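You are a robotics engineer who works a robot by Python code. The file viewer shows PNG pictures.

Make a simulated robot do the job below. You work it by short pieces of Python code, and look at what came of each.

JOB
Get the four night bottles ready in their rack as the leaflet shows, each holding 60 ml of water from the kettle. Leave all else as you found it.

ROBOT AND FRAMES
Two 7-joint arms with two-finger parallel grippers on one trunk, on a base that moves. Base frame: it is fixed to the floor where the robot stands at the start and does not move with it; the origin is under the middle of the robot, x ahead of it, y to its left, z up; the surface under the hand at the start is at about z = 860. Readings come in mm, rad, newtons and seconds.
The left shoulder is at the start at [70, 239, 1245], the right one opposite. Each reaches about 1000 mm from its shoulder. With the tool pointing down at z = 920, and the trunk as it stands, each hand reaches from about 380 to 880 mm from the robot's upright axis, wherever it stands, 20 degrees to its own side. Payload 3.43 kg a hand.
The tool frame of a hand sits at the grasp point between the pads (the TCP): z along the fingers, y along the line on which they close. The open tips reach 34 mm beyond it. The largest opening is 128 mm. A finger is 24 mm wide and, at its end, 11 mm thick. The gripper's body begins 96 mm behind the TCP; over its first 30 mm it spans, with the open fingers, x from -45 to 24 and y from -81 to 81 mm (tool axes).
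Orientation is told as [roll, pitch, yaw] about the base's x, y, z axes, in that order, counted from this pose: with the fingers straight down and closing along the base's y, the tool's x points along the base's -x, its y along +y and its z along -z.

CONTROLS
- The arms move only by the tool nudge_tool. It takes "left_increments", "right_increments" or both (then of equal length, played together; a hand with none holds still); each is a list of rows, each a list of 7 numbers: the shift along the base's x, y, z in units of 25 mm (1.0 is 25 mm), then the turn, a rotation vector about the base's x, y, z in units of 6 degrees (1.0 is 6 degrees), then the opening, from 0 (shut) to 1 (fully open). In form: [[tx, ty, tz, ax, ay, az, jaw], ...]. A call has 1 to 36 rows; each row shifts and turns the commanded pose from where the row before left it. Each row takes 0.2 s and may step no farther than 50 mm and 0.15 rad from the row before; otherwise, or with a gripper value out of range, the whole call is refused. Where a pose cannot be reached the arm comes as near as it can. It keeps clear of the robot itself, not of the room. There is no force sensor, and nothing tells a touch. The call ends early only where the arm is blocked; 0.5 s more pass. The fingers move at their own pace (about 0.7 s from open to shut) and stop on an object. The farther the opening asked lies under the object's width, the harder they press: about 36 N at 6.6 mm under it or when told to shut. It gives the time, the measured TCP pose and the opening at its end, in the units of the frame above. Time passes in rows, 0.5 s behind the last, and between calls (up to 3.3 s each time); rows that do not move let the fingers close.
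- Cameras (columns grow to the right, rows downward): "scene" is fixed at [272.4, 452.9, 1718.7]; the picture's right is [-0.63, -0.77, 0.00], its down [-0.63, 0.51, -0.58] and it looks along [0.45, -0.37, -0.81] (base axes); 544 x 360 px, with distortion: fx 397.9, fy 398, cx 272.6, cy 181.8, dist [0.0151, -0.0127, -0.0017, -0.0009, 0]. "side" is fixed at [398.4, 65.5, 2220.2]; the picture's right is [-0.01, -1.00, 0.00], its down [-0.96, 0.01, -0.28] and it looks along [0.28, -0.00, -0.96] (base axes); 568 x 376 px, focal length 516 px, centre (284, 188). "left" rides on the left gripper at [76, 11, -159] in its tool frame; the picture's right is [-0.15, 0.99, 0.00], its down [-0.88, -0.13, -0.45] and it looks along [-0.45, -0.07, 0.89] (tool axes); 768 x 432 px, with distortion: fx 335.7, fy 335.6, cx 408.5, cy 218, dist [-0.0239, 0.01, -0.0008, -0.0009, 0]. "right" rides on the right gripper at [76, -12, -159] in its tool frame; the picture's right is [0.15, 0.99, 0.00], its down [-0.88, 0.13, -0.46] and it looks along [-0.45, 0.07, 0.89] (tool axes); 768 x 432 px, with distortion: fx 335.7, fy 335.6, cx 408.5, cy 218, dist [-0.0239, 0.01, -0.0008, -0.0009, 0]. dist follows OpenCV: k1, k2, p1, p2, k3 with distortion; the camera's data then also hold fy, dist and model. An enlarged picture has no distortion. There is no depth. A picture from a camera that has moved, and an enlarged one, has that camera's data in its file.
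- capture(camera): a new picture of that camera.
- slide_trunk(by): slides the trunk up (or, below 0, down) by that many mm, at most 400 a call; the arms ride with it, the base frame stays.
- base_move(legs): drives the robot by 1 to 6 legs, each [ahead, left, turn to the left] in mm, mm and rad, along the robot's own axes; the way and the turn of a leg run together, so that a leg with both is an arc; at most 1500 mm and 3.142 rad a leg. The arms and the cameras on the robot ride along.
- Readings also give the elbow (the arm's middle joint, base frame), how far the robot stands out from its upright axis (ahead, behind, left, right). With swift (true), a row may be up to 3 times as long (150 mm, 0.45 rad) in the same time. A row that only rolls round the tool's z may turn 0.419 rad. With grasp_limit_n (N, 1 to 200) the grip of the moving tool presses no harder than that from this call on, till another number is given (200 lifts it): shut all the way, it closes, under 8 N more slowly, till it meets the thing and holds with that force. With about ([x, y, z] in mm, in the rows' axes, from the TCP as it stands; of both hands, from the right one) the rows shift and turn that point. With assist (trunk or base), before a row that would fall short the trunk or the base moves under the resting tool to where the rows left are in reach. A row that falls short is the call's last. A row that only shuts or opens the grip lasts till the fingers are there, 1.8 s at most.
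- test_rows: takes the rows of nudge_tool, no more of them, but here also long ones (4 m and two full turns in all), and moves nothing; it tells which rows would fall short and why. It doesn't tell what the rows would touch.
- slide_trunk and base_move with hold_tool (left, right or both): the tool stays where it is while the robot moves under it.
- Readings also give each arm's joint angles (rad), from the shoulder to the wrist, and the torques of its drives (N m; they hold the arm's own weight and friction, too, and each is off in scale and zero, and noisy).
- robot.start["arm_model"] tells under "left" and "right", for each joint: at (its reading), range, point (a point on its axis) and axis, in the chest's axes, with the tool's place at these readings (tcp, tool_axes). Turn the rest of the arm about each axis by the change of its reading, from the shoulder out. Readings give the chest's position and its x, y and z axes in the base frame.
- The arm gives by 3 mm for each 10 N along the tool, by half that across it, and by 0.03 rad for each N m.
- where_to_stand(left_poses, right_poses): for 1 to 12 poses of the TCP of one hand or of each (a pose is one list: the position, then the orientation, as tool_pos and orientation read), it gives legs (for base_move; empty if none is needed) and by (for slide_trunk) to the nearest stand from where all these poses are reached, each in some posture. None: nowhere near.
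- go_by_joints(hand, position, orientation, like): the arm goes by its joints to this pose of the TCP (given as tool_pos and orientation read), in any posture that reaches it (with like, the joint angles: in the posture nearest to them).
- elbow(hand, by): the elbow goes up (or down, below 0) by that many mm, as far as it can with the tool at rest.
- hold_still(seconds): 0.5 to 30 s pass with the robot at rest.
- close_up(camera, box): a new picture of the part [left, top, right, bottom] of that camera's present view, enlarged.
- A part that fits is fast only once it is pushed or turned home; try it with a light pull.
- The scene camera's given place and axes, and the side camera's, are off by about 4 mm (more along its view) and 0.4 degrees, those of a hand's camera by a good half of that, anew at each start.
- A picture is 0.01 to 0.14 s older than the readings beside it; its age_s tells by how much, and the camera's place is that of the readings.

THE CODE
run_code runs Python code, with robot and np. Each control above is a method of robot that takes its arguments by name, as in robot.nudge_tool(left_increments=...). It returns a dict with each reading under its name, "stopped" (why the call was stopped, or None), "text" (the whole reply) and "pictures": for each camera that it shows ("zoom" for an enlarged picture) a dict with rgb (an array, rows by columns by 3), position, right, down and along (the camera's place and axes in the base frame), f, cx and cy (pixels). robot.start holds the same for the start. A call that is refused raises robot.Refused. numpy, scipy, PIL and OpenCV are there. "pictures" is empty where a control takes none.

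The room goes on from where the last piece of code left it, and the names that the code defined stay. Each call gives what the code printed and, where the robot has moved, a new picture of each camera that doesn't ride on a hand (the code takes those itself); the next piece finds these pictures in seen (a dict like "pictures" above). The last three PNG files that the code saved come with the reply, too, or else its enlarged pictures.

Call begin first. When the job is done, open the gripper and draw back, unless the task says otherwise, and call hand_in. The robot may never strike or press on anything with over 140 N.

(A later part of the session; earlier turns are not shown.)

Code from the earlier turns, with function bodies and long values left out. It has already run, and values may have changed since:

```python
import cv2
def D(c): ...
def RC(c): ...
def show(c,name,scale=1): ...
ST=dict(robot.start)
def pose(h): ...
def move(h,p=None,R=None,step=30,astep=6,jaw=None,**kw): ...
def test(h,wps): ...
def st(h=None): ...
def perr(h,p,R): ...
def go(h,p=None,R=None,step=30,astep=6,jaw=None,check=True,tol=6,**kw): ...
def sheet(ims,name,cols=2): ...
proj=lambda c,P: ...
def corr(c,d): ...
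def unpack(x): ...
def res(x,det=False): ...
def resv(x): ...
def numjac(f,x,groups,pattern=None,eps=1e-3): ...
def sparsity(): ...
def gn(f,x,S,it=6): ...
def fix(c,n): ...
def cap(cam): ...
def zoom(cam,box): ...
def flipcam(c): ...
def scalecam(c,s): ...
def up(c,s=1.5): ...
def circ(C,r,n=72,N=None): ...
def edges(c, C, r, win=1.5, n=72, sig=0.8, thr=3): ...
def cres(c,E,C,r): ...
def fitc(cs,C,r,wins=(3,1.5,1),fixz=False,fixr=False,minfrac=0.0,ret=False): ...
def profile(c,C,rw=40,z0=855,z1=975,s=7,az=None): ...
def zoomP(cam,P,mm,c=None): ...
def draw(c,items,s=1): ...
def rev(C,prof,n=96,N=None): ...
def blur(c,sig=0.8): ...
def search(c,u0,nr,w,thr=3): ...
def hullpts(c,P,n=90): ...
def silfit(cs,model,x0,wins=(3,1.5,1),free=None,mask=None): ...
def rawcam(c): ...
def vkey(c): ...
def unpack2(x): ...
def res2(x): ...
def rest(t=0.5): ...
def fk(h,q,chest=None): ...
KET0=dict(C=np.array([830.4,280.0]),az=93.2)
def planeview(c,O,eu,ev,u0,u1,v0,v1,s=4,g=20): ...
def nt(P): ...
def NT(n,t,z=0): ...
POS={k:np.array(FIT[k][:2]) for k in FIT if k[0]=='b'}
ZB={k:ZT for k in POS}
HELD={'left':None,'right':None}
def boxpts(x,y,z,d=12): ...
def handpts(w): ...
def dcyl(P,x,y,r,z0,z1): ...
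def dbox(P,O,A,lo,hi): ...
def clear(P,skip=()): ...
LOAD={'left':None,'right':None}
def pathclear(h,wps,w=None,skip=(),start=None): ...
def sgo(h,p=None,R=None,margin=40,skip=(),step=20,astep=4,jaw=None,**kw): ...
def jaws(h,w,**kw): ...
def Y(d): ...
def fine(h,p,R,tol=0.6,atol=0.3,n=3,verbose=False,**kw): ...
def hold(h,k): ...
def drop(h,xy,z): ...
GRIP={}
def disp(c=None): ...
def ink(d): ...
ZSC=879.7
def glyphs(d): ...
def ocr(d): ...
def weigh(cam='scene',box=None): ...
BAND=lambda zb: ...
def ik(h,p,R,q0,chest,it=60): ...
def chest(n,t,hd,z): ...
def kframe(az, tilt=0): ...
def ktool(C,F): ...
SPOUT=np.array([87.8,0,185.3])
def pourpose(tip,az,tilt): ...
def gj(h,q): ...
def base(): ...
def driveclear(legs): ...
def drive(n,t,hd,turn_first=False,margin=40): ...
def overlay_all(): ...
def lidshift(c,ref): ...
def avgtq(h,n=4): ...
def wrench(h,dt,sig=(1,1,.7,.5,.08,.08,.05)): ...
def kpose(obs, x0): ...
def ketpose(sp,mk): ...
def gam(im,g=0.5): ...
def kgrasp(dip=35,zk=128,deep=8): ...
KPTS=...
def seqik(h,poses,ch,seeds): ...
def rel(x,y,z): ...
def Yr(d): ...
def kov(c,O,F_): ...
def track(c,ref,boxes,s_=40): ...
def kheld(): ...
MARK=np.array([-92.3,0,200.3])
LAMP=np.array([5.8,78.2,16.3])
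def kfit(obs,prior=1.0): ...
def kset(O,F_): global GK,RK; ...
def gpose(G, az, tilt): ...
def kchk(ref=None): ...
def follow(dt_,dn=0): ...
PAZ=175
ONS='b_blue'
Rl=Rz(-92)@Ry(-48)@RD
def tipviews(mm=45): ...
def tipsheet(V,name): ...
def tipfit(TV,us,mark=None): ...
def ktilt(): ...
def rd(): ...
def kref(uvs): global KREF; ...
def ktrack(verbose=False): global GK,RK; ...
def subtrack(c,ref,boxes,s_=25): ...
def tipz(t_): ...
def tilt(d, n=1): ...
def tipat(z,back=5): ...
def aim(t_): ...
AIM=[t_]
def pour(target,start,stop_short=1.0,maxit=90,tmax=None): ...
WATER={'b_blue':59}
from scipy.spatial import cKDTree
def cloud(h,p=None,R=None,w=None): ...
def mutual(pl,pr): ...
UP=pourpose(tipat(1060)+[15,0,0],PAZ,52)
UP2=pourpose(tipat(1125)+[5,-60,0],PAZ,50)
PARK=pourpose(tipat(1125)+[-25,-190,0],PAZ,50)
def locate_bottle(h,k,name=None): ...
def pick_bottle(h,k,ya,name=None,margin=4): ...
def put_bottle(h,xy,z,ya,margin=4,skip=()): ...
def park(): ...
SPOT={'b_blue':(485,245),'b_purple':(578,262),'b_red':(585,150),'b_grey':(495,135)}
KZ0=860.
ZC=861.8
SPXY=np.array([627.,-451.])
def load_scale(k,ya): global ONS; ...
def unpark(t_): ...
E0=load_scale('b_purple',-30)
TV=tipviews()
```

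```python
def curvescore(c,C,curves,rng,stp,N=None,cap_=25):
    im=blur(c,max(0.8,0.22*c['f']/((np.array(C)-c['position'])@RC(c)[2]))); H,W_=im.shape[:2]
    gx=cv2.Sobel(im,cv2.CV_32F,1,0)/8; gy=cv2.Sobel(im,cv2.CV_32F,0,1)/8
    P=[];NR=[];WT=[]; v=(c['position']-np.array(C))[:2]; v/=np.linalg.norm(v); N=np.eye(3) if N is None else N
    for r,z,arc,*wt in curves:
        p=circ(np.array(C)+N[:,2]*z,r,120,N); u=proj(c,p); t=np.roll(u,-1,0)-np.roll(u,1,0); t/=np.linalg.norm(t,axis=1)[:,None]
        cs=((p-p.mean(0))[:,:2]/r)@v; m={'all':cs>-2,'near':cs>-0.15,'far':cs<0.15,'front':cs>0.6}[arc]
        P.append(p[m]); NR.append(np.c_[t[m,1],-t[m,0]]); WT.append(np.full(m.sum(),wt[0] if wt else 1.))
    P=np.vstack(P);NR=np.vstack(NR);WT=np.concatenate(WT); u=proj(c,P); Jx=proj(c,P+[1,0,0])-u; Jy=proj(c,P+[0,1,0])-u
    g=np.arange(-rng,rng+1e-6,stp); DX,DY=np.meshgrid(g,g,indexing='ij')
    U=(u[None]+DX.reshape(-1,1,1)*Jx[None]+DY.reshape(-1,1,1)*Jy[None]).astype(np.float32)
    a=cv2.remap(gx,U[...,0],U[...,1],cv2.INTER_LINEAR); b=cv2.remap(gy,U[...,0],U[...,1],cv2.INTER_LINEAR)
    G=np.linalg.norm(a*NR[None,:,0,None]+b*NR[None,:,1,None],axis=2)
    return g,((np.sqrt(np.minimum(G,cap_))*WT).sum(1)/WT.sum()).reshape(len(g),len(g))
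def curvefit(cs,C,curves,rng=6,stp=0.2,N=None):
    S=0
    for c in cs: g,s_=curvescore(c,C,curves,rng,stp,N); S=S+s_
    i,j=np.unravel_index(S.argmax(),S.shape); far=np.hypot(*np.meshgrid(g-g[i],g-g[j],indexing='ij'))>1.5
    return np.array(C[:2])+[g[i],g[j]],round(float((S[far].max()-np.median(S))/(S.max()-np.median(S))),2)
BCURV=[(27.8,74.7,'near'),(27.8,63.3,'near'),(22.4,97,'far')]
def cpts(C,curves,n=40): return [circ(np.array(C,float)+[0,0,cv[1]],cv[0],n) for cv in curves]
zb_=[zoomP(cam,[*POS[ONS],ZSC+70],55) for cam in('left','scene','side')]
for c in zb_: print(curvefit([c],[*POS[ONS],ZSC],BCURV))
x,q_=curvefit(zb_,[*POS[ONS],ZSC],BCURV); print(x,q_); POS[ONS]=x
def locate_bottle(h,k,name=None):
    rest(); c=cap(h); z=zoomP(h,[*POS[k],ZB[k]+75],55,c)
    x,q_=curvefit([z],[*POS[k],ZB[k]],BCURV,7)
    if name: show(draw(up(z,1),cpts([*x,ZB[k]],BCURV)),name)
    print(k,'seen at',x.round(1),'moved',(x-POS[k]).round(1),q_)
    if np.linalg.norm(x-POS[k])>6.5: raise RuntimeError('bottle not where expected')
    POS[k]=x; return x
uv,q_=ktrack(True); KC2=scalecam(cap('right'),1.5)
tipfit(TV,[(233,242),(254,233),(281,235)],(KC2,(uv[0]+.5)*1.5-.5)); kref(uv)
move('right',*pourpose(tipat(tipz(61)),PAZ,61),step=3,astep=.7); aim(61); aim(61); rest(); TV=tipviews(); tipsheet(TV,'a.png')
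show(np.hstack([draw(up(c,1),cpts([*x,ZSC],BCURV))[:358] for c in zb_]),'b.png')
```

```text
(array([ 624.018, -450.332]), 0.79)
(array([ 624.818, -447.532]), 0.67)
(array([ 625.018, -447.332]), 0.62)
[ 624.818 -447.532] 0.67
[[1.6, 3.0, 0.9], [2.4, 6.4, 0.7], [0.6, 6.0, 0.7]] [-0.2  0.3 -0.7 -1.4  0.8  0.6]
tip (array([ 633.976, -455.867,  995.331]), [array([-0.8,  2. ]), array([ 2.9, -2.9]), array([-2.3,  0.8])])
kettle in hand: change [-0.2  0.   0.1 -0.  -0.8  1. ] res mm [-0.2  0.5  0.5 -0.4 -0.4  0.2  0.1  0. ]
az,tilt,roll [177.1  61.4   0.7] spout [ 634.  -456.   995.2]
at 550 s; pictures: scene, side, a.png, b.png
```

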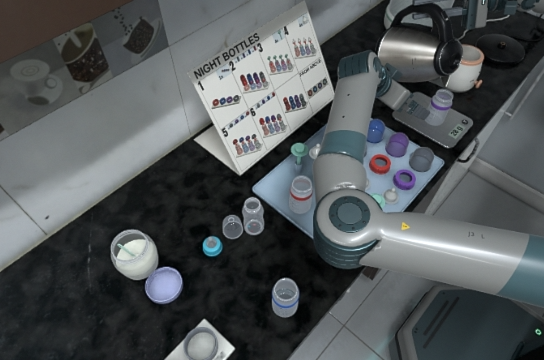

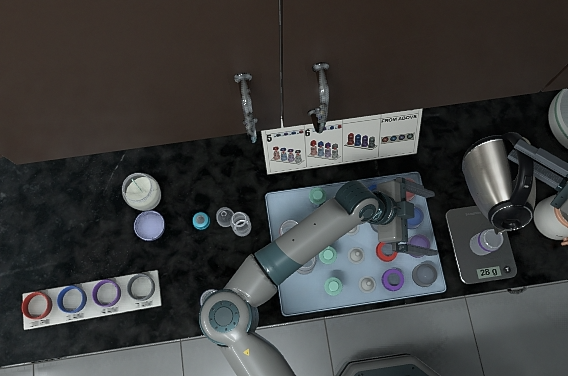

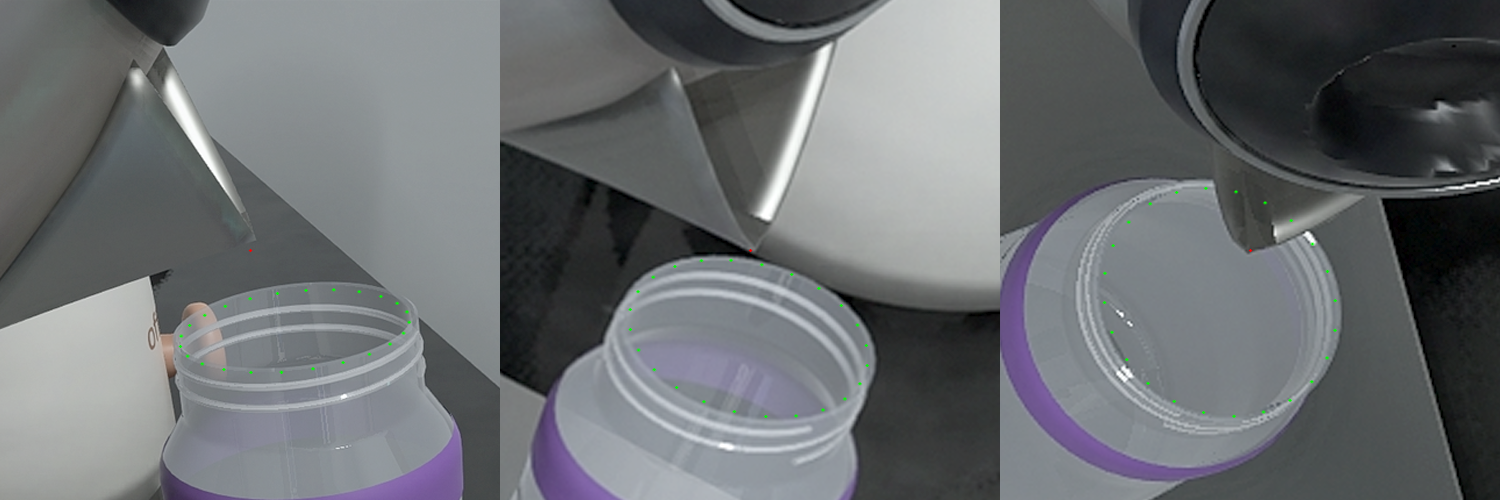

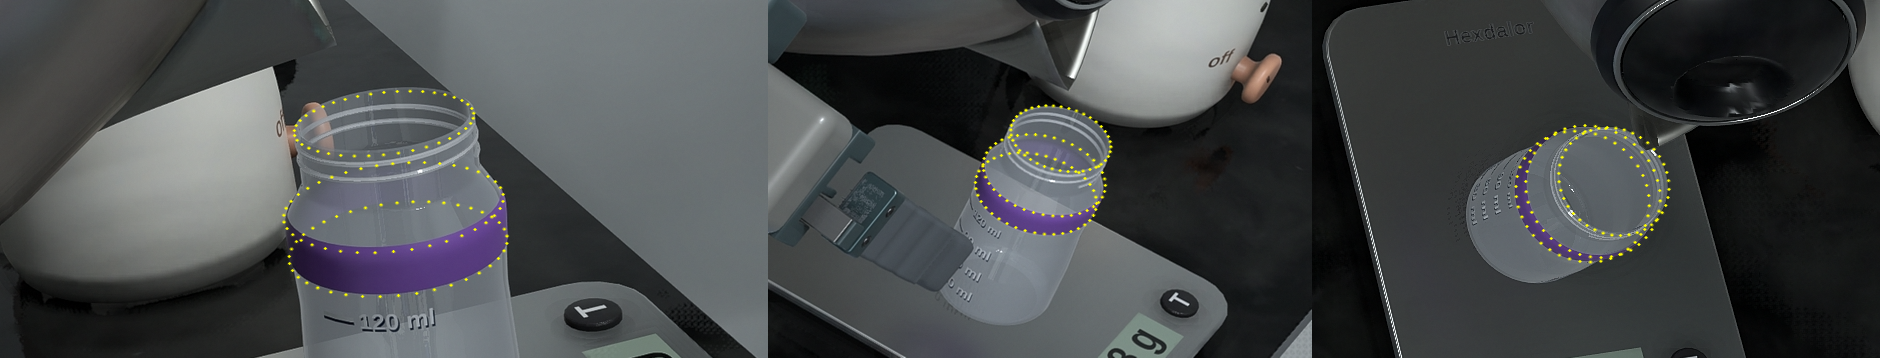

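```python
BCURV=[(27.8,75.7,'near'),(27.8,63.4,'near'),(22.4,97,'far')]
def pour(target,start,stop_short=0.6,maxit=120,tmax=None):
    tmax=tmax or start+6; log=[]
    try:
        while start-0.8>AIM[0]+0.01: aim(min(start-0.8,AIM[0]+1.2)); w=rd()
        for i in range(maxit):
            w=rd(); tm=ST['clock']
            if w is None or (log and (w<log[-1][1]-3 or w>log[-1][1]+15)): print('odd reading',w); break
            log.append((tm,w,round(float(AIM[0]),2)))
            j=max(0,len(log)-4); rate=(w-log[j][1])/(tm-log[j][0]) if len(log)>1 else 0
            rem=target-w
            if rem-rate*0.5<=stop_short: break
            want=np.clip(rem/6,0.6,2.8)
            d=np.clip(0.045*(want-rate)+0.02*want,-0.25,0.2)
            if rate<0.2: d=0.2 if rem>10 else 0.1
            if AIM[0]+d>tmax: print('tilt limit'); break
            aim(AIM[0]+d)
    finally:
        last=AIM[0]; aim(AIM[0]-3)
    rest(1.5); w=rd(); print([(b,c) for a,b,c in log]); print('now',w,'last tilt',round(last,2),'grip',ST['right_grip_width']); return w,last
w,last=pour(E0+60,65.3)
show(up(zoomP('left',[*POS[ONS],925],75),1.5),'b.png')
```

```text
[(28, 64.5), (28, 64.7), (28, 64.9), (28, 65.1), (28, 65.3), (28, 65.5), (28, 65.7), (28, 65.9), (28, 66.1), (28, 66.3), (34, 66.5), (34, 66.59), (34, 66.66), (35, 66.75), (35, 66.91), (35, 67.07), (38, 67.23), (40, 67.33), (41, 67.38), (45, 67.41), (45, 67.42), (45, 67.46), (47, 67.52), (49, 67.64), (51, 67.73), (51, 67.77), (51, 67.86), (54, 67.99), (56, 68.1), (58, 68.16), (59, 68.15), (63, 68.17), (65, 68.15), (66, 68.17), (66, 68.19), (66, 68.3), (67, 68.45), (68, 68.61), (69, 68.72), (71, 68.8), (72, 68.82), (80, 68.86), (83, 68.74), (84, 68.58), (87, 68.39)]
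now 87 last tilt 68.39 grip 22.8
at 581 s; pictures: scene, side, b.png
```

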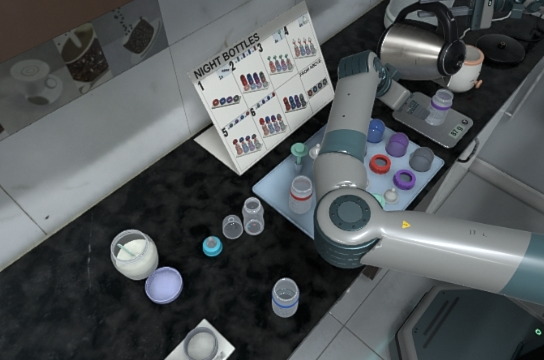

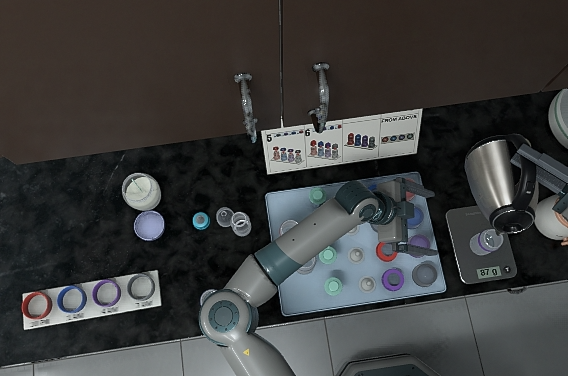

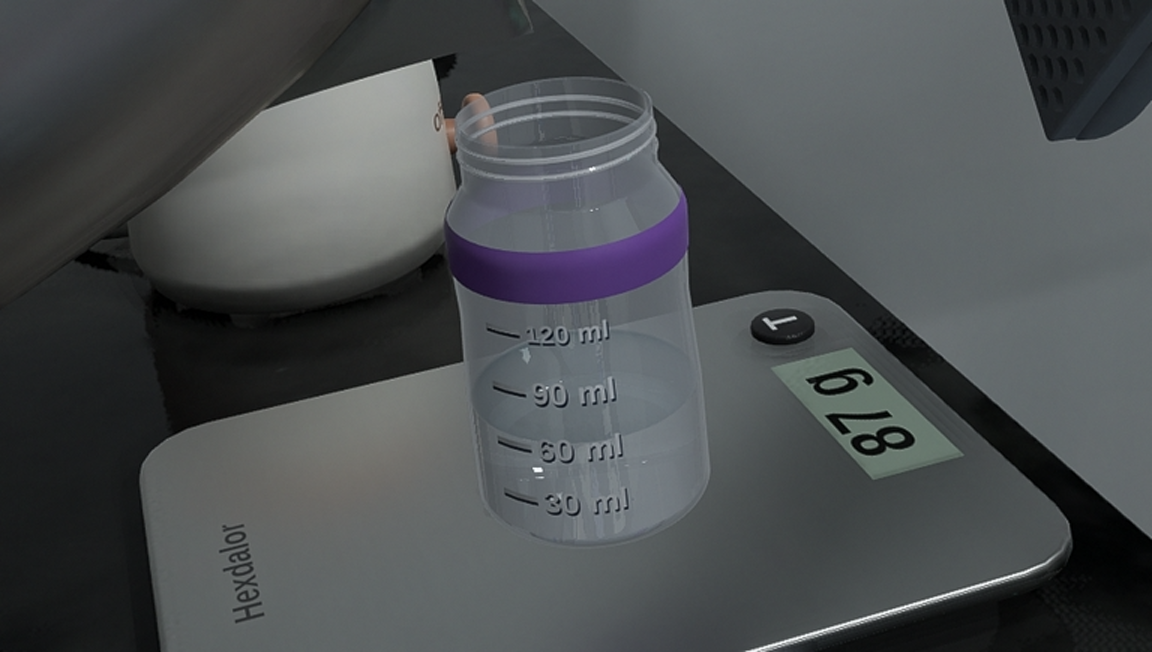

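```python
WATER['b_purple']=59
def park():
    global UP2,PARK
    UP=pourpose(tipat(1050)+[12,0,0],PAZ,56); UP2=pourpose(tipat(1115)+[5,-50,0],PAZ,54); PARK=pourpose(tipat(1115)+[-25,-190,0],PAZ,54)
    sgo('right',*UP,margin=10,step=6,astep=1.2); sgo('right',*UP2,margin=30,step=7,astep=1.2); sgo('right',*PARK,margin=30,step=7,astep=1.2); print('parked',ST['right_grip_width'],ktilt().round(1))
def unpark(t_):
    sgo('right',*UP2,margin=30,step=7,astep=1.2); sgo('right',*pourpose(tipat(1050)+[12,0,0],PAZ,56),margin=25,step=7,astep=1.2)
    sgo('right',*pourpose(tipat(tipz(t_)),PAZ,t_),margin=10,step=6,astep=1); AIM[0]=t_; aim(t_); aim(t_); rest()
    O,F_=kheld(); print('tip error',(O+F_@SPOUT-tipat(tipz(t_))).round(1),ST['right_grip_width'],rd())
def unload_scale(k):
    park(); print('full',rd())
    sgo('left',[620,-300,1110],Y(-60),step=15)
    pick_bottle('left',k,-60); print('scale',rd())
    put_bottle('left',SPOT[k],ZC,-40); locate_bottle('left',k,'c.png')
unload_scale('b_purple'); E0=load_scale('b_red',-30); unpark(63); TV=tipviews(); tipsheet(TV,'b.png')
```

```text
parked 22.8 [175.   54.1   0.3]
full 87
b_purple seen at [ 626.  -448.3] moved [ 1.2 -0.8] 0.74
grip 55.2 [ 1.1  0.6 -0.2]
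scale 0
put b_purple [-1.7  2.2 -1. ]
b_purple seen at [579.6 260.5] moved [0.4 0.8] 0.79
b_red seen at [656.6  50. ] moved [ 0.4 -0.2] 0.89
grip 54.8 [-0.3  0.7  0.4]
put b_red [ 1.2 -0.2  1.1]
b_red seen at [ 626.6 -449.2] moved [1.8 1.8] 0.74
empty b_red 28
tip error [ 0.4  0.4 -0.4] 22.8 28
at 678 s; pictures: scene, side, c.png, a.png, b.png
```

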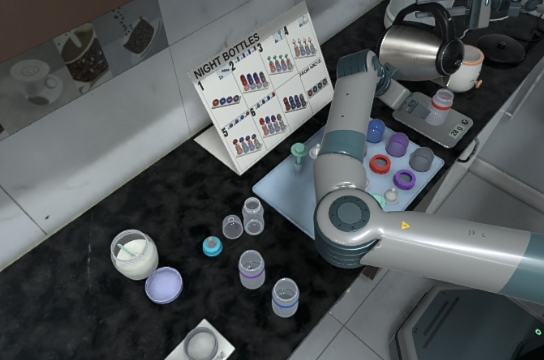

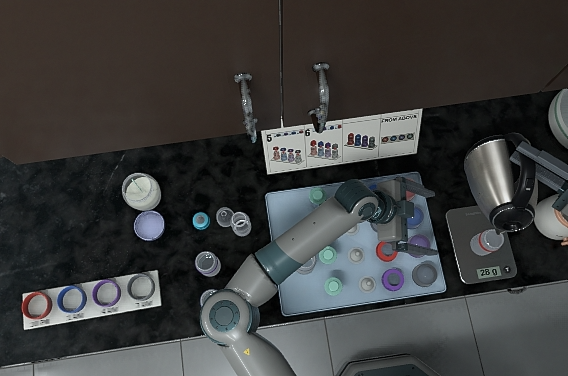

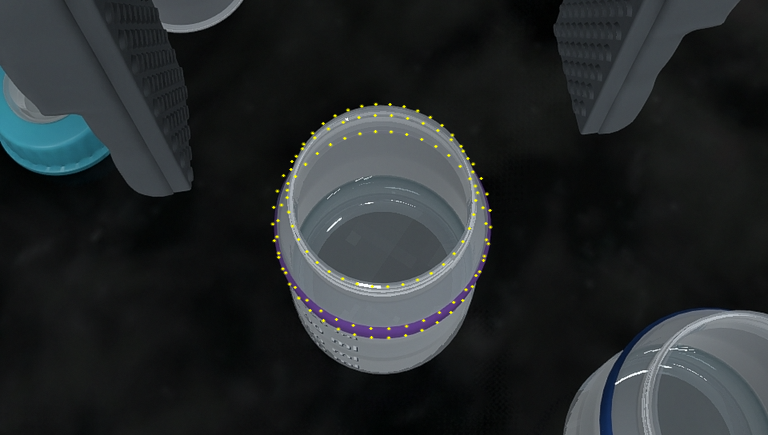

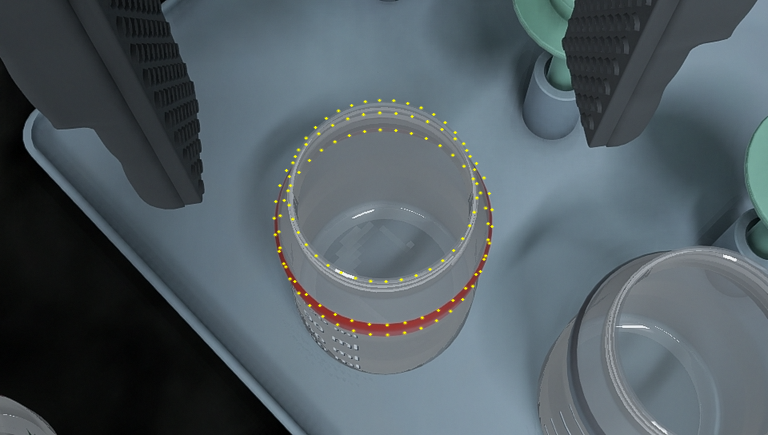

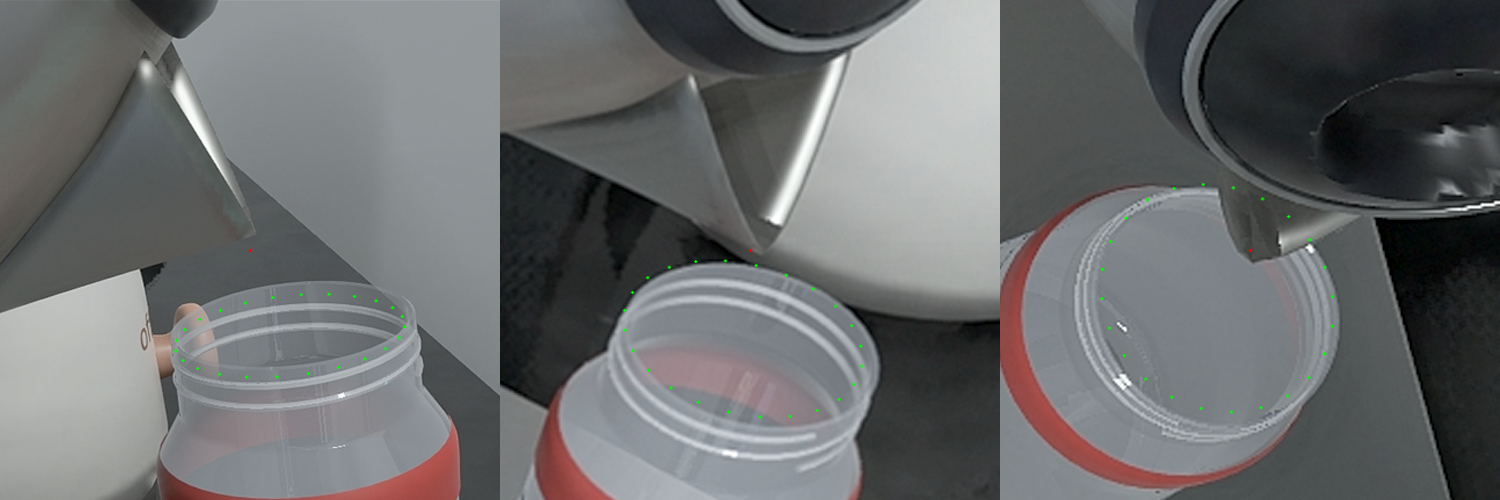

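```python
w,last=pour(E0+60,68.3,stop_short=0.3)
show(up(zoomP('left',[*POS[ONS],925],75),1.5),'b.png')
```

```text
[(28, 67.5), (28, 67.7), (28, 67.9), (28, 68.1), (28, 68.3), (28, 68.5), (28, 68.7), (28, 68.9), (28, 69.1), (28, 69.3), (28, 69.5), (34, 69.7), (38, 69.69), (41, 69.52), (43, 69.41), (43, 69.42), (43, 69.5), (42, 69.64), (44, 69.84), (46, 70.0), (48, 70.11), (49, 70.14), (49, 70.19), (48, 70.27), (51, 70.47), (54, 70.59), (57, 70.66), (57, 70.64), (57, 70.66), (57, 70.75), (58, 70.95), (63, 71.11), (68, 71.11), (69, 71.05), (69, 70.98), (69, 71.02), (69, 71.17), (69, 71.37), (70, 71.57), (74, 71.73), (78, 71.76), (83, 71.66), (84, 71.41), (85, 71.22), (85, 71.1), (85, 71.09), (85, 71.1), (85, 71.2), (85, 71.3), (85, 71.4), (85, 71.5), (85, 71.6), (85, 71.7), (86, 71.8), (86, 71.82), (87, 71.84), (88, 71.84)]
now 88 last tilt 71.84 grip 22.8
at 716 s; pictures: scene, side, b.png
```

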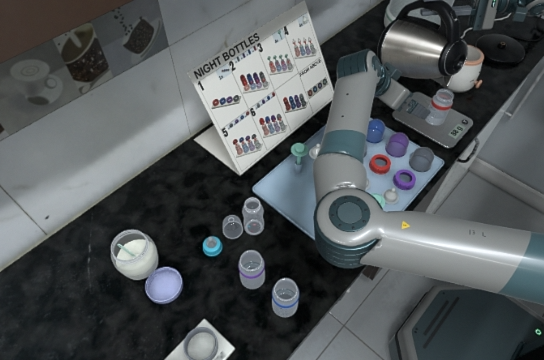

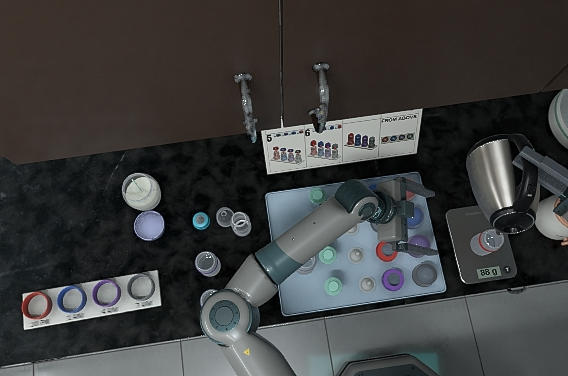

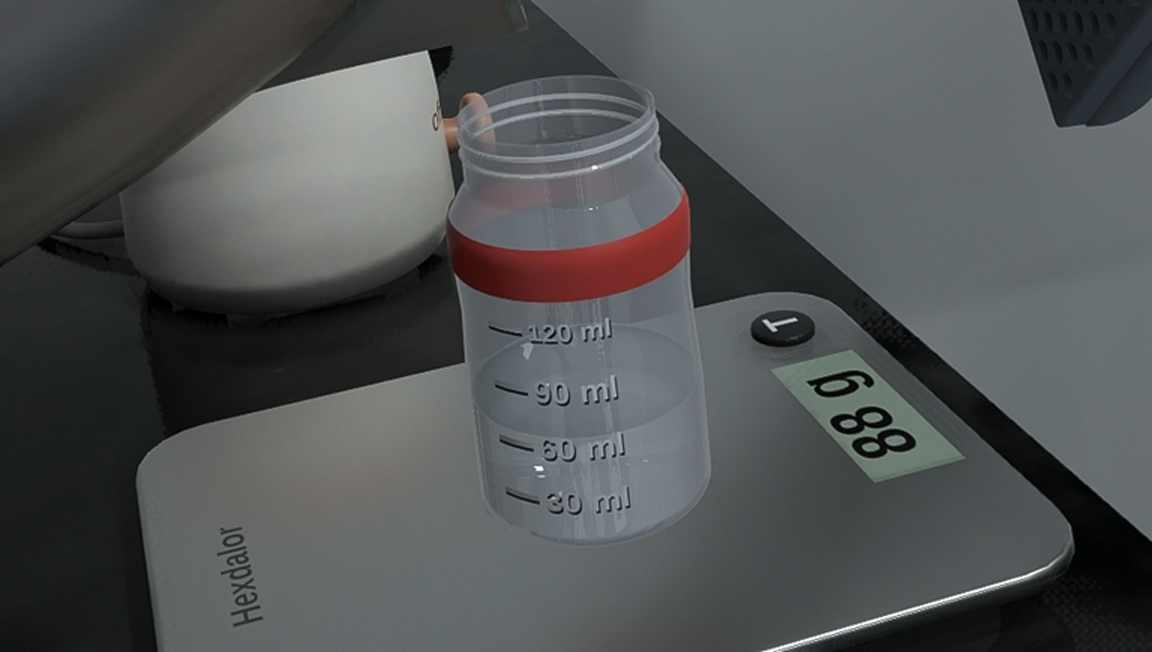

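```python
WATER['b_red']=60
unload_scale('b_red'); E0=load_scale('b_grey',-80); unpark(66); TV=tipviews(); tipsheet(TV,'b.png')
```

```text
parked 22.8 [175.4  53.7   0.3]
full 88
b_red seen at [ 625.8 -449.8] moved [-0.8 -0.6] 0.72
grip 55.5 [-0.1 -1.1 -1.3]
scale 0
put b_red [ 0.5 -1.2 -0.1]
b_red seen at [584.1 150.9] moved [-0.6  0.2] 0.73
b_grey seen at [581.9  12. ] moved [ 0.  -2.4] 0.88
grip 55.0 [-0.4 -0.5 -0.6]
put b_grey [ 0.8 -1.3 -0.8]
b_grey seen at [ 625. -448.] moved [-1.   2.2] 0.72
empty b_grey 28
tip error [ 0.6  0.4 -0.6] 22.8 28
at 813 s; pictures: scene, side, c.png, a.png, b.png
```

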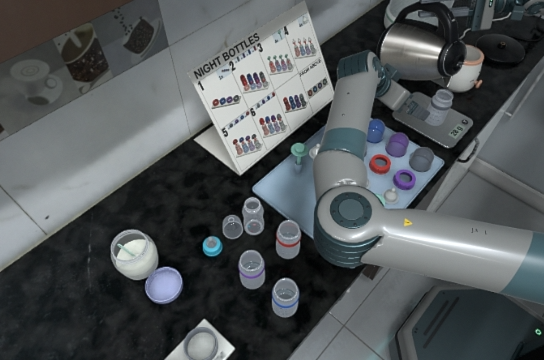

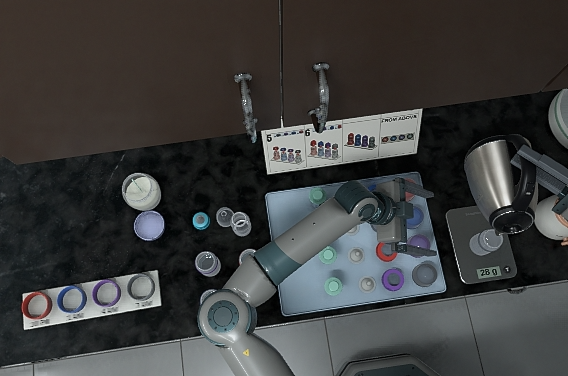

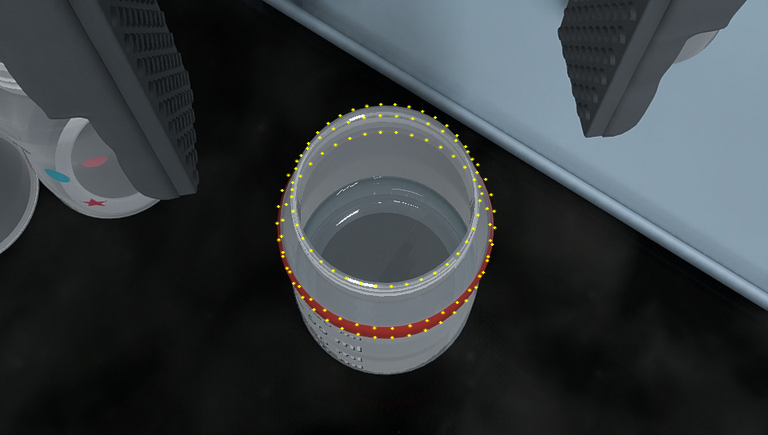

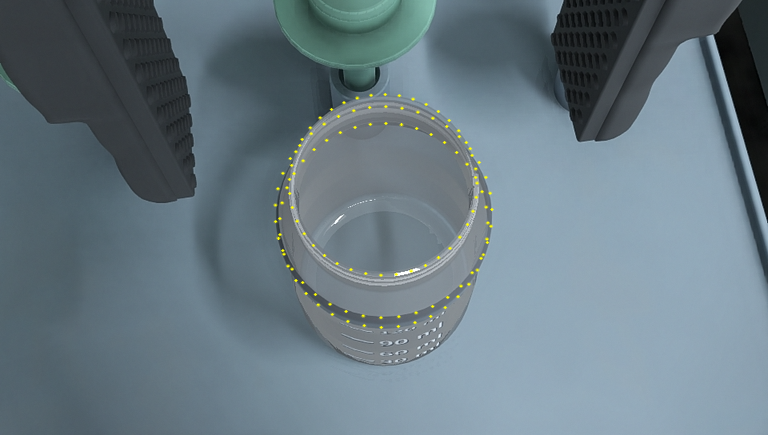

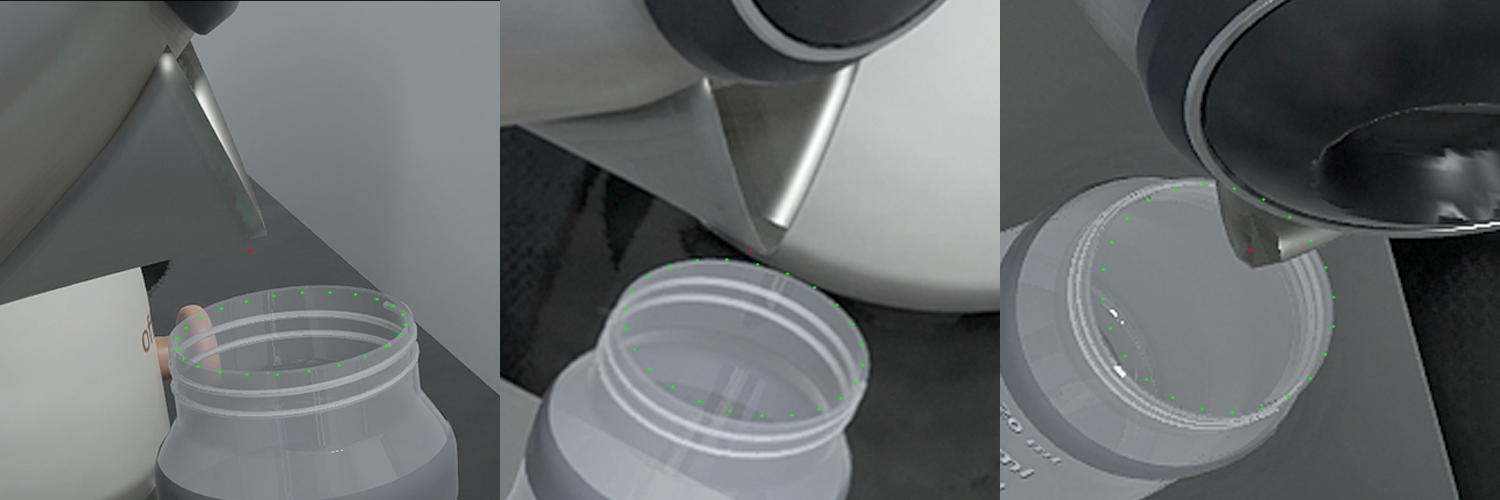

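```python
x,q_=curvefit([zoomP(cam,[*POS[ONS],ZSC+70],55) for cam in('left','scene','side')],[*POS[ONS],ZSC],BCURV); print(x,q_); POS[ONS]=x
tipfit(TV,[(266,236),(269,254),(253,267)])
move('right',*pourpose(tipat(tipz(66)),PAZ,66),step=3,astep=.7); aim(66); aim(66)
w,last=pour(E0+60,71.3,stop_short=0.3)
TV=tipviews(); tipsheet(TV,'a.png'); show(up(zoomP('left',[*POS[ONS],925],75),1.5),'b.png')
```

```text
[ 624.6 -446.6] 0.62
tip (array([ 627.13 , -447.435,  995.272]), [array([2.1, 1. ]), array([-1. , -1.7]), array([ 0.6, -0.3])])
kettle in hand: change [ 0.5 -0.   0.3  0.  -1.  -0.1] res mm [ 0.4  0.2 -0.2 -0.3  0.1 -0.1]
az,tilt,roll [174.7  65.3  -0.5] spout [ 627.1 -447.4  995.3]
[(28, 70.5), (28, 70.7), (29, 70.9), (33, 71.05), (35, 71.1), (36, 71.12), (37, 71.16), (37, 71.27), (39, 71.41), (39, 71.53), (40, 71.67), (43, 71.79), (44, 71.89), (46, 71.97), (47, 72.02), (50, 72.08), (53, 72.1), (56, 72.09), (57, 72.09), (59, 72.1), (60, 72.14), (60, 72.21), (60, 72.32), (61, 72.47), (62, 72.62), (63, 72.75), (63, 72.83), (65, 72.93), (72, 73.02), (75, 72.99), (77, 72.87), (78, 72.72), (78, 72.67), (78, 72.68), (78, 72.76), (78, 72.86), (81, 72.96), (81, 72.96), (81, 72.97), (81, 72.96), (82, 73.06), (84, 73.08), (84, 73.04), (84, 73.02), (84, 73.02), (84, 73.12), (84, 73.22), (84, 73.32), (84, 73.42), (84, 73.52), (84, 73.62), (85, 73.72), (88, 73.72)]
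now 91 last tilt 73.72 grip 22.8
at 850 s; pictures: scene, side, a.png, b.png
```

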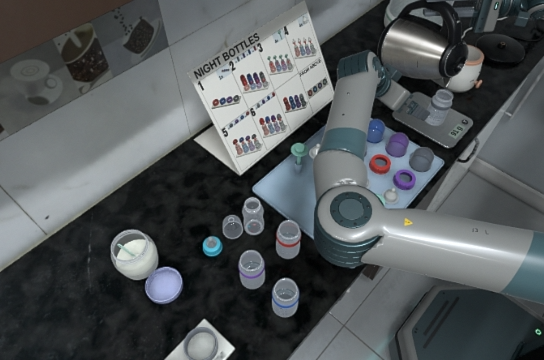

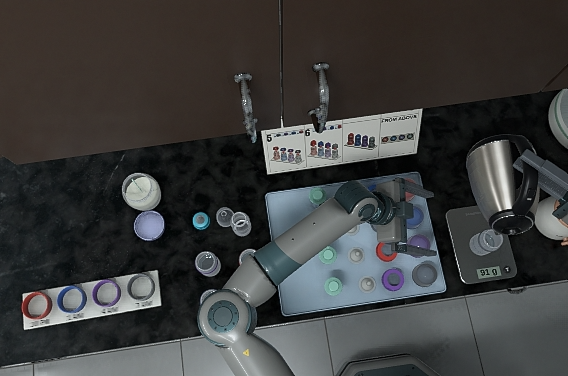

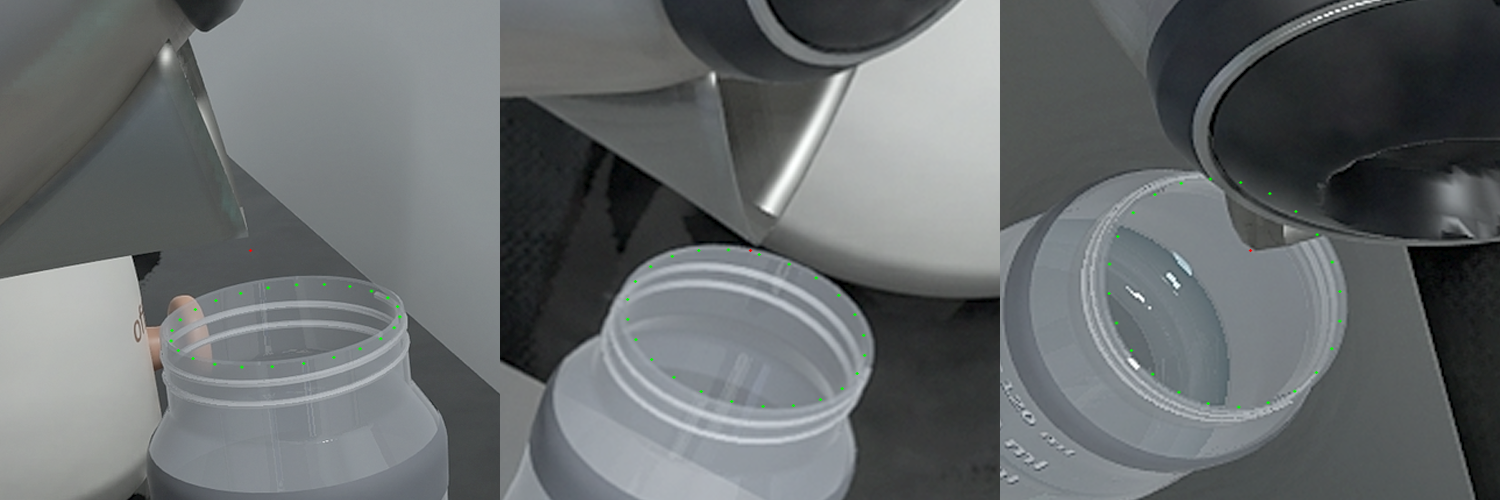

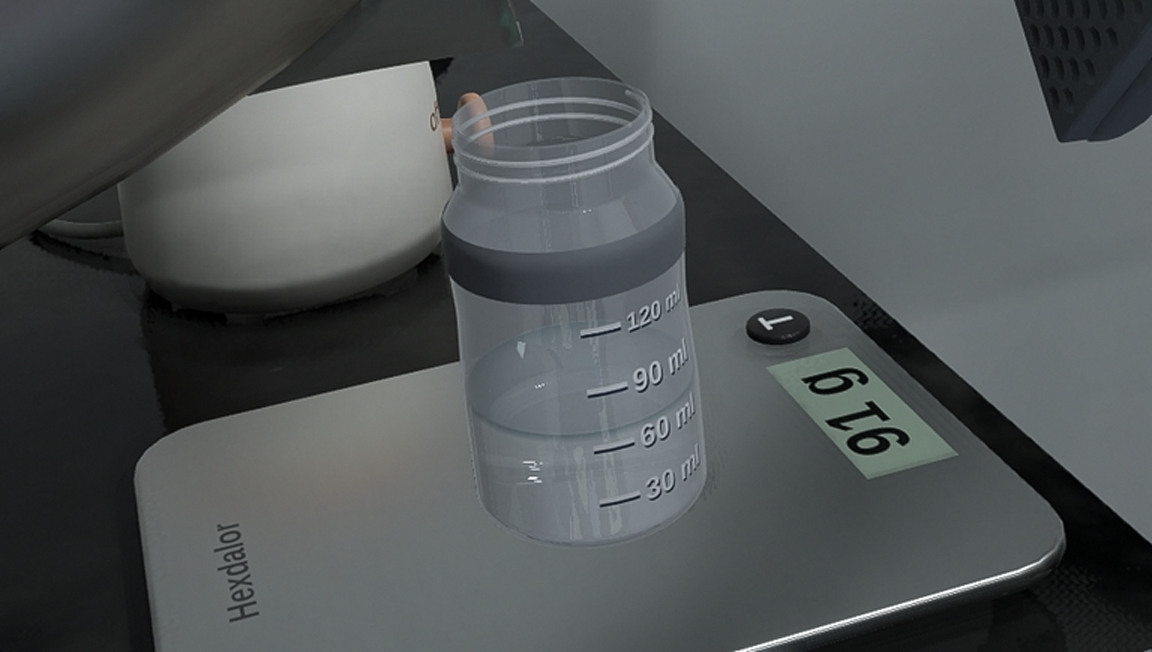

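```python
WATER['b_grey']=63
sgo('left',[600,-200,1110],Y(-60),step=15); sgo('left',rel(400,450,1110),Yr(0),step=20)
sgo('right',*pourpose(tipat(1050)+[12,0,0],PAZ,56),margin=10,step=6,astep=1.2); print(rd())
sgo('right',*pourpose(tipat(1130)+[5,0,0],PAZ,45),margin=30,step=7,astep=1.2)
KC1=cap('right'); uv,q_=ktrack(True); kref(uv)
G=NT(695,-566,1215)
for t_ in (40,35,30,25):
    sgo('right',*gpose(G,PAZ,t_),margin=30,step=7,astep=1); uv,q_=ktrack(); kref(uv); print(ktilt().round(1),ST['right_grip_width'],round(q_,2))
print(rd()); sheet([gam(KC1['rgb'],.7),gam(cap('right')['rgb'],.7)],'a.png')
```

```text
91
[[2.1, 0.3, 1.0], [1.9, -1.9, 0.8], [1.8, -2.8, 0.8]] [-1.5 -1.8  1.4  0.6 -1.3  0.3]
[175.1  40.8  -0.7] 22.8 0.97
[175.1  35.6  -0.3] 22.8 0.96
[175.1  29.9   0.4] 22.8 0.97
[175.2  24.6   0.7] 22.8 0.96
91
at 874 s; pictures: scene, side, a.png
```

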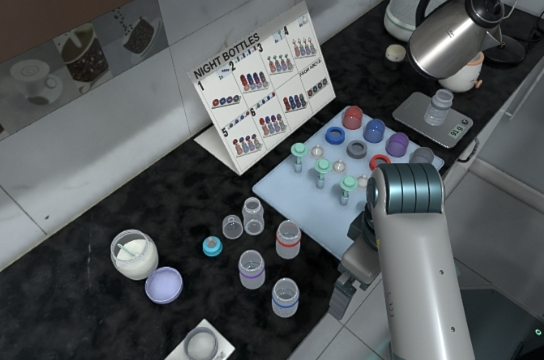

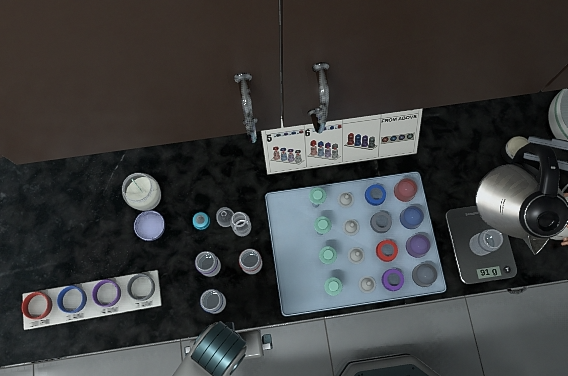

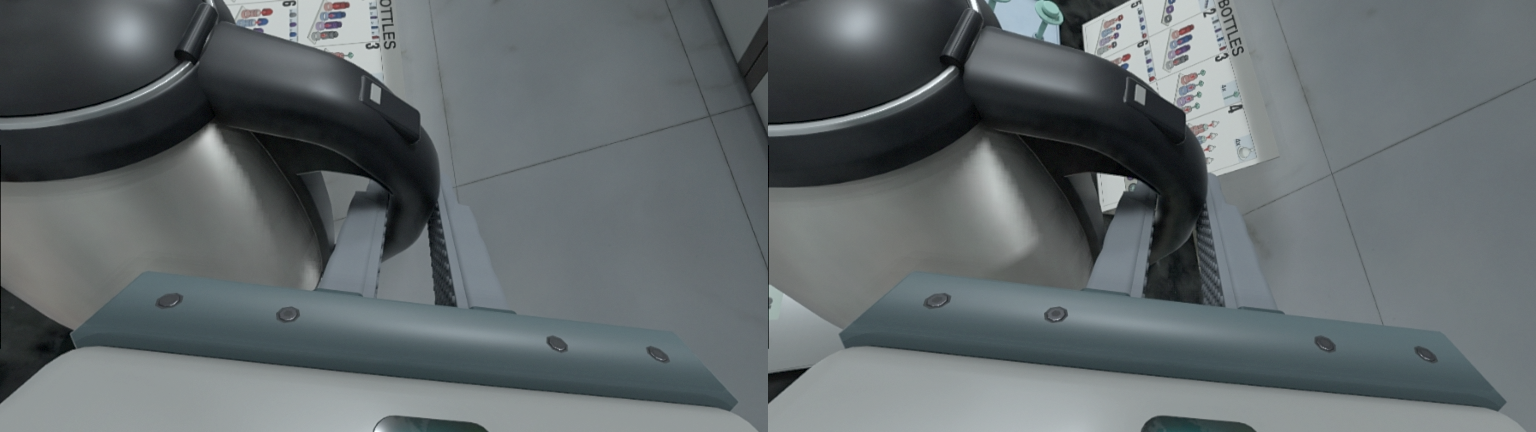

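```python
for d_ in (220,220,220,220):
    follow(d_); p,R=pose('right'); sgo('right',p+NT(0,d_),R,step=10,margin=35); uv,q_=ktrack(); kref(uv); print(ktilt().round(1),ST['right_grip_width'],round(q_,2))
st()
W3=gpose([720,250,1205],135,22); W2=gpose([760,170,1205],100,18)
print(pathclear('right',[W3,W2],23),test('right',[W3,W2]))
sgo('right',*W3,margin=35,step=8,astep=2); uv,q_=ktrack(); kref(uv); print(ktilt().round(1),ST['right_grip_width'],round(q_,2))
sgo('right',*W2,margin=35,step=8,astep=2); uv,q_=ktrack(); kref(uv); print(ktilt().round(1),ST['right_grip_width'],round(q_,2))
rest(); O,F_=kheld(); zs=scalecam(zoomP('scene',O+F_@[0,0,120],160),2); show(kov(zs,O,F_),'a.png'); KC2=scalecam(cap('right'),1.5); show(kov(KC2,O,F_),'b.png')
zd=scalecam(zoomP('side',O+F_@[0,0,120],160),2); show(kov(zd,O,F_),'c.png')
```

```text
base [  -2. -103.] tool moved [-1.4  2.3  0.2]
[175.3  24.3   0.8] 22.8 0.91
base [ -5. 116.] tool moved [ 2.1 -1.4  1. ]
[175.2  24.4   0.6] 22.8 0.99
base [  4. 339.] tool moved [-2.3 -4.5 -0.1]
[175.1  24.1   0.8] 22.8 0.99
base [ -0. 555.] tool moved [ 0.3 -5.9 -0.9]
[174.8  24.4   0.7] 22.8 0.98
left [ 264.6 1044.1 1109.9] [ 0.  -0.2  7.3] w 128.0 elb [-16.9, 1221.5, 1271.5] q [2.443, 1.433, -2.096, 2.224, 1.859, -1.77, 0.798]
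right [ 641.9  397.1 1222.9] [ 47.2  45.4 -63.1] w 22.8 elb [304.9, -1.7, 1212.1] q [1.503, 1.033, -1.134, 1.778, -1.312, 0.888, -0.853]
[('b_purple', 63.6), ('jar', 65.8), ('sbottle', 77.0), ('cupboard', 101.3)] every row is in reach
[134.6  22.1  -0.2] 22.8 0.83
[99.8 18.1 -0.3] 22.8 0.88
at 928 s; pictures: scene, side, a.png, b.png, c.png
```

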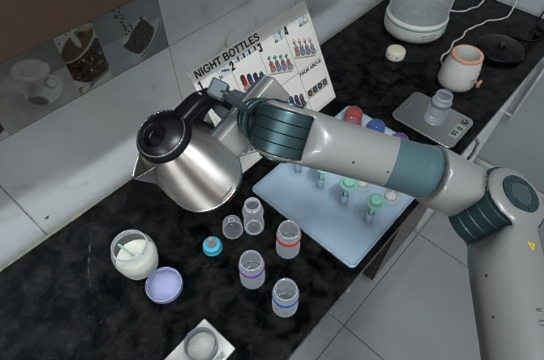

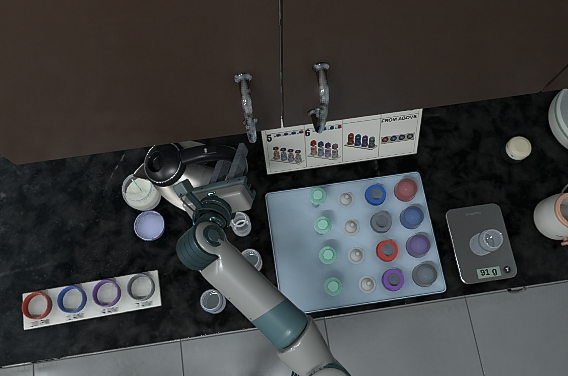

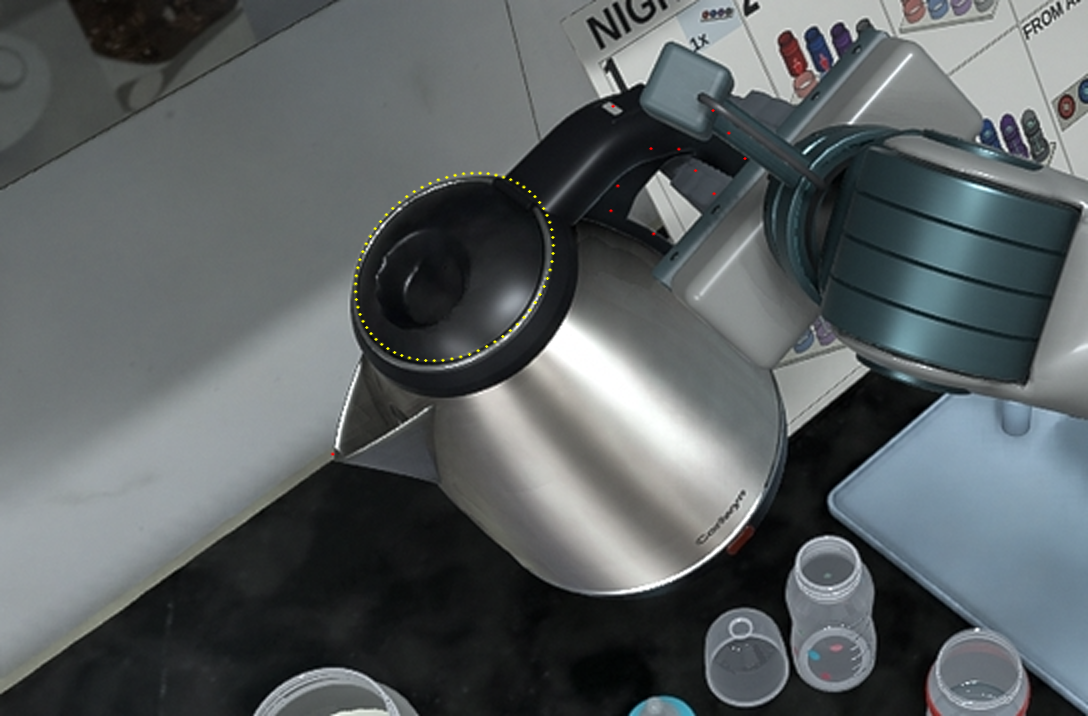

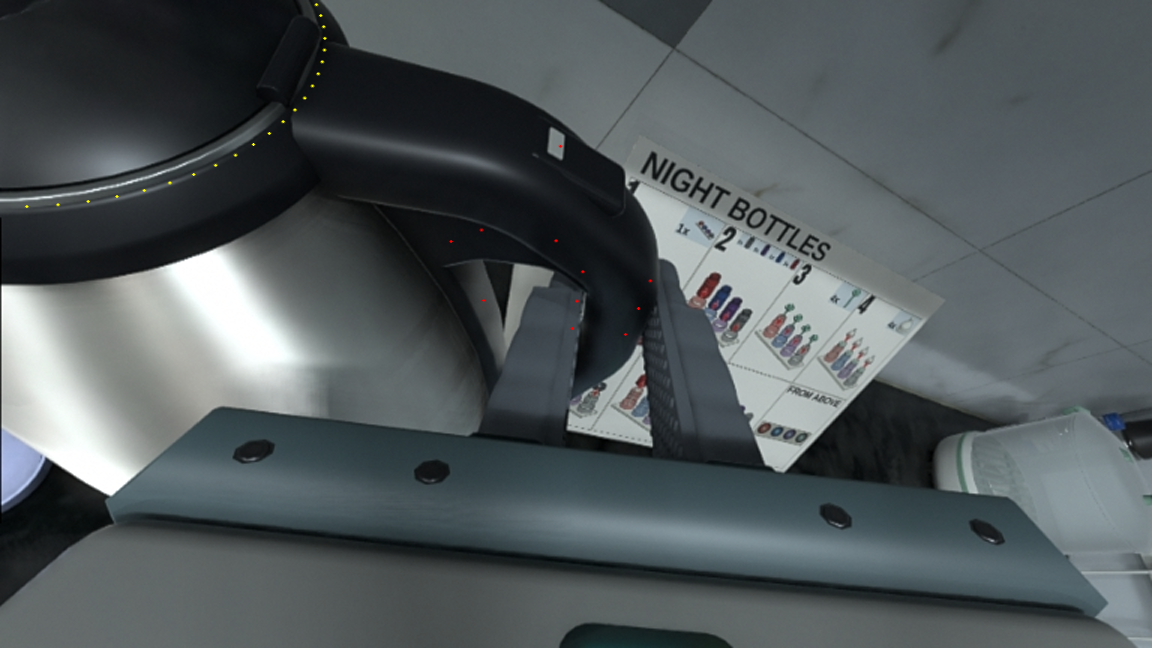

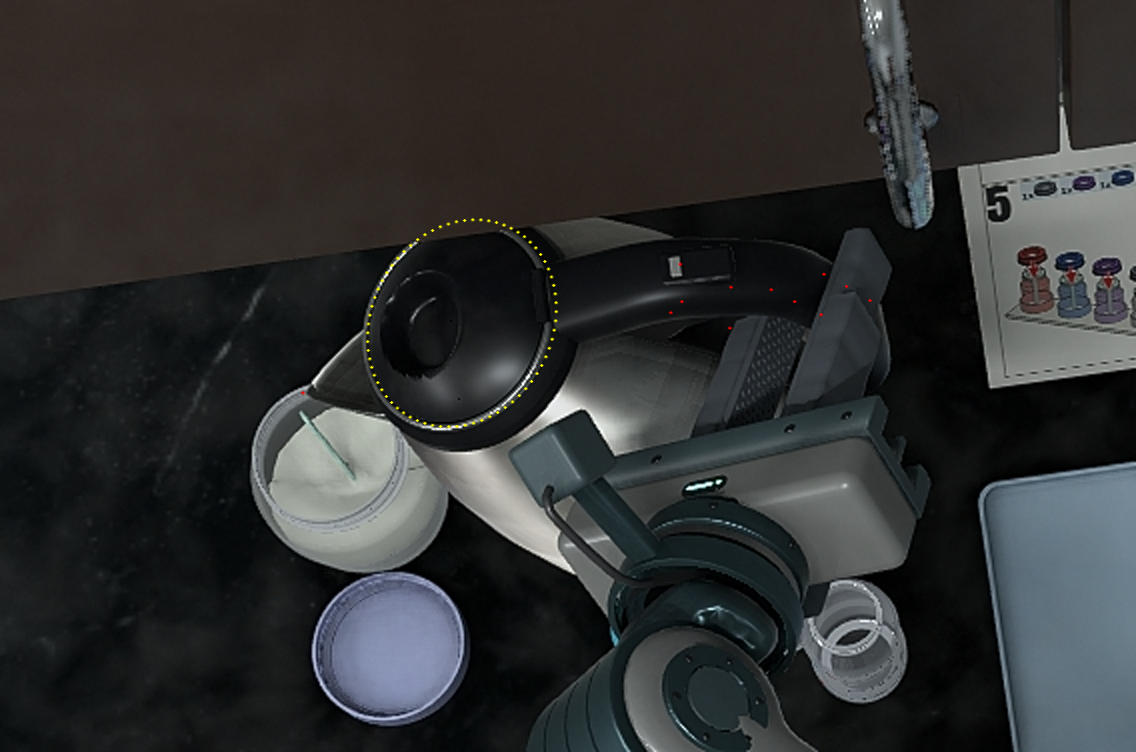

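```python
kset(*kfit([(zs,(335,455),SPOUT),(zd,(306,392),SPOUT),(zs,(612,108),MARK),(zd,(675,266),MARK),(KC2,(556,143),MARK),(zs,(740,540),LAMP)])); kref(uv)
def kset_pose(dz,t_): return ktool([*KET0['C'],KZ0+dz],kframe(KET0['az'],t_))
print(pathclear('right',[kset_pose(190,12),kset_pose(45,8),kset_pose(20,2)],23))
sgo('right',*kset_pose(190,12),margin=30,step=8,astep=1); uv,q_=ktrack(); kref(uv); print(ktilt().round(1),ST['right_grip_width'],round(q_,2))
sgo('right',*kset_pose(50,8),margin=15,step=6,astep=1); uv,q_=ktrack(); kref(uv); print(ktilt().round(1),ST['right_grip_width'],round(q_,2))
sgo('right',*kset_pose(28,2),margin=10,step=3,astep=0.7); uv,q_=ktrack(); kref(uv); print(ktilt().round(1),ST['right_grip_width'],round(q_,2))
rest(); O,F_=kheld(); print(O,(O+KPTS@F_.T)[:,2].min()); zs=scalecam(zoomP('scene',O+F_@[0,0,120],160),2); show(kov(zs,O,F_),'a.png')
```

```text
kettle in hand: change [-1.3  3.2  2.4  1.5  1.5 -0.8] res mm [-0.1  0.2  0.3  0.1 -0.3 -0.4  0.3  0.  -0.2  0.1 -0.3  0.1]
az,tilt,roll [99.1 19.7  0.9] spout [ 726.   381.9 1191. ]
[('counter', 17.4), ('jar', 22.9), ('scap', 31.7), ('steat', 33.4)]
[93.3 11.9 -0.2] 22.8 0.92
[93.5  7.8  0.3] 22.8 0.92
[93.2  2.5 -0.4] 22.9 0.95
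[832.942 279.992 887.323] 884.1375389537542
at 941 s; pictures: scene, side, a.png
```

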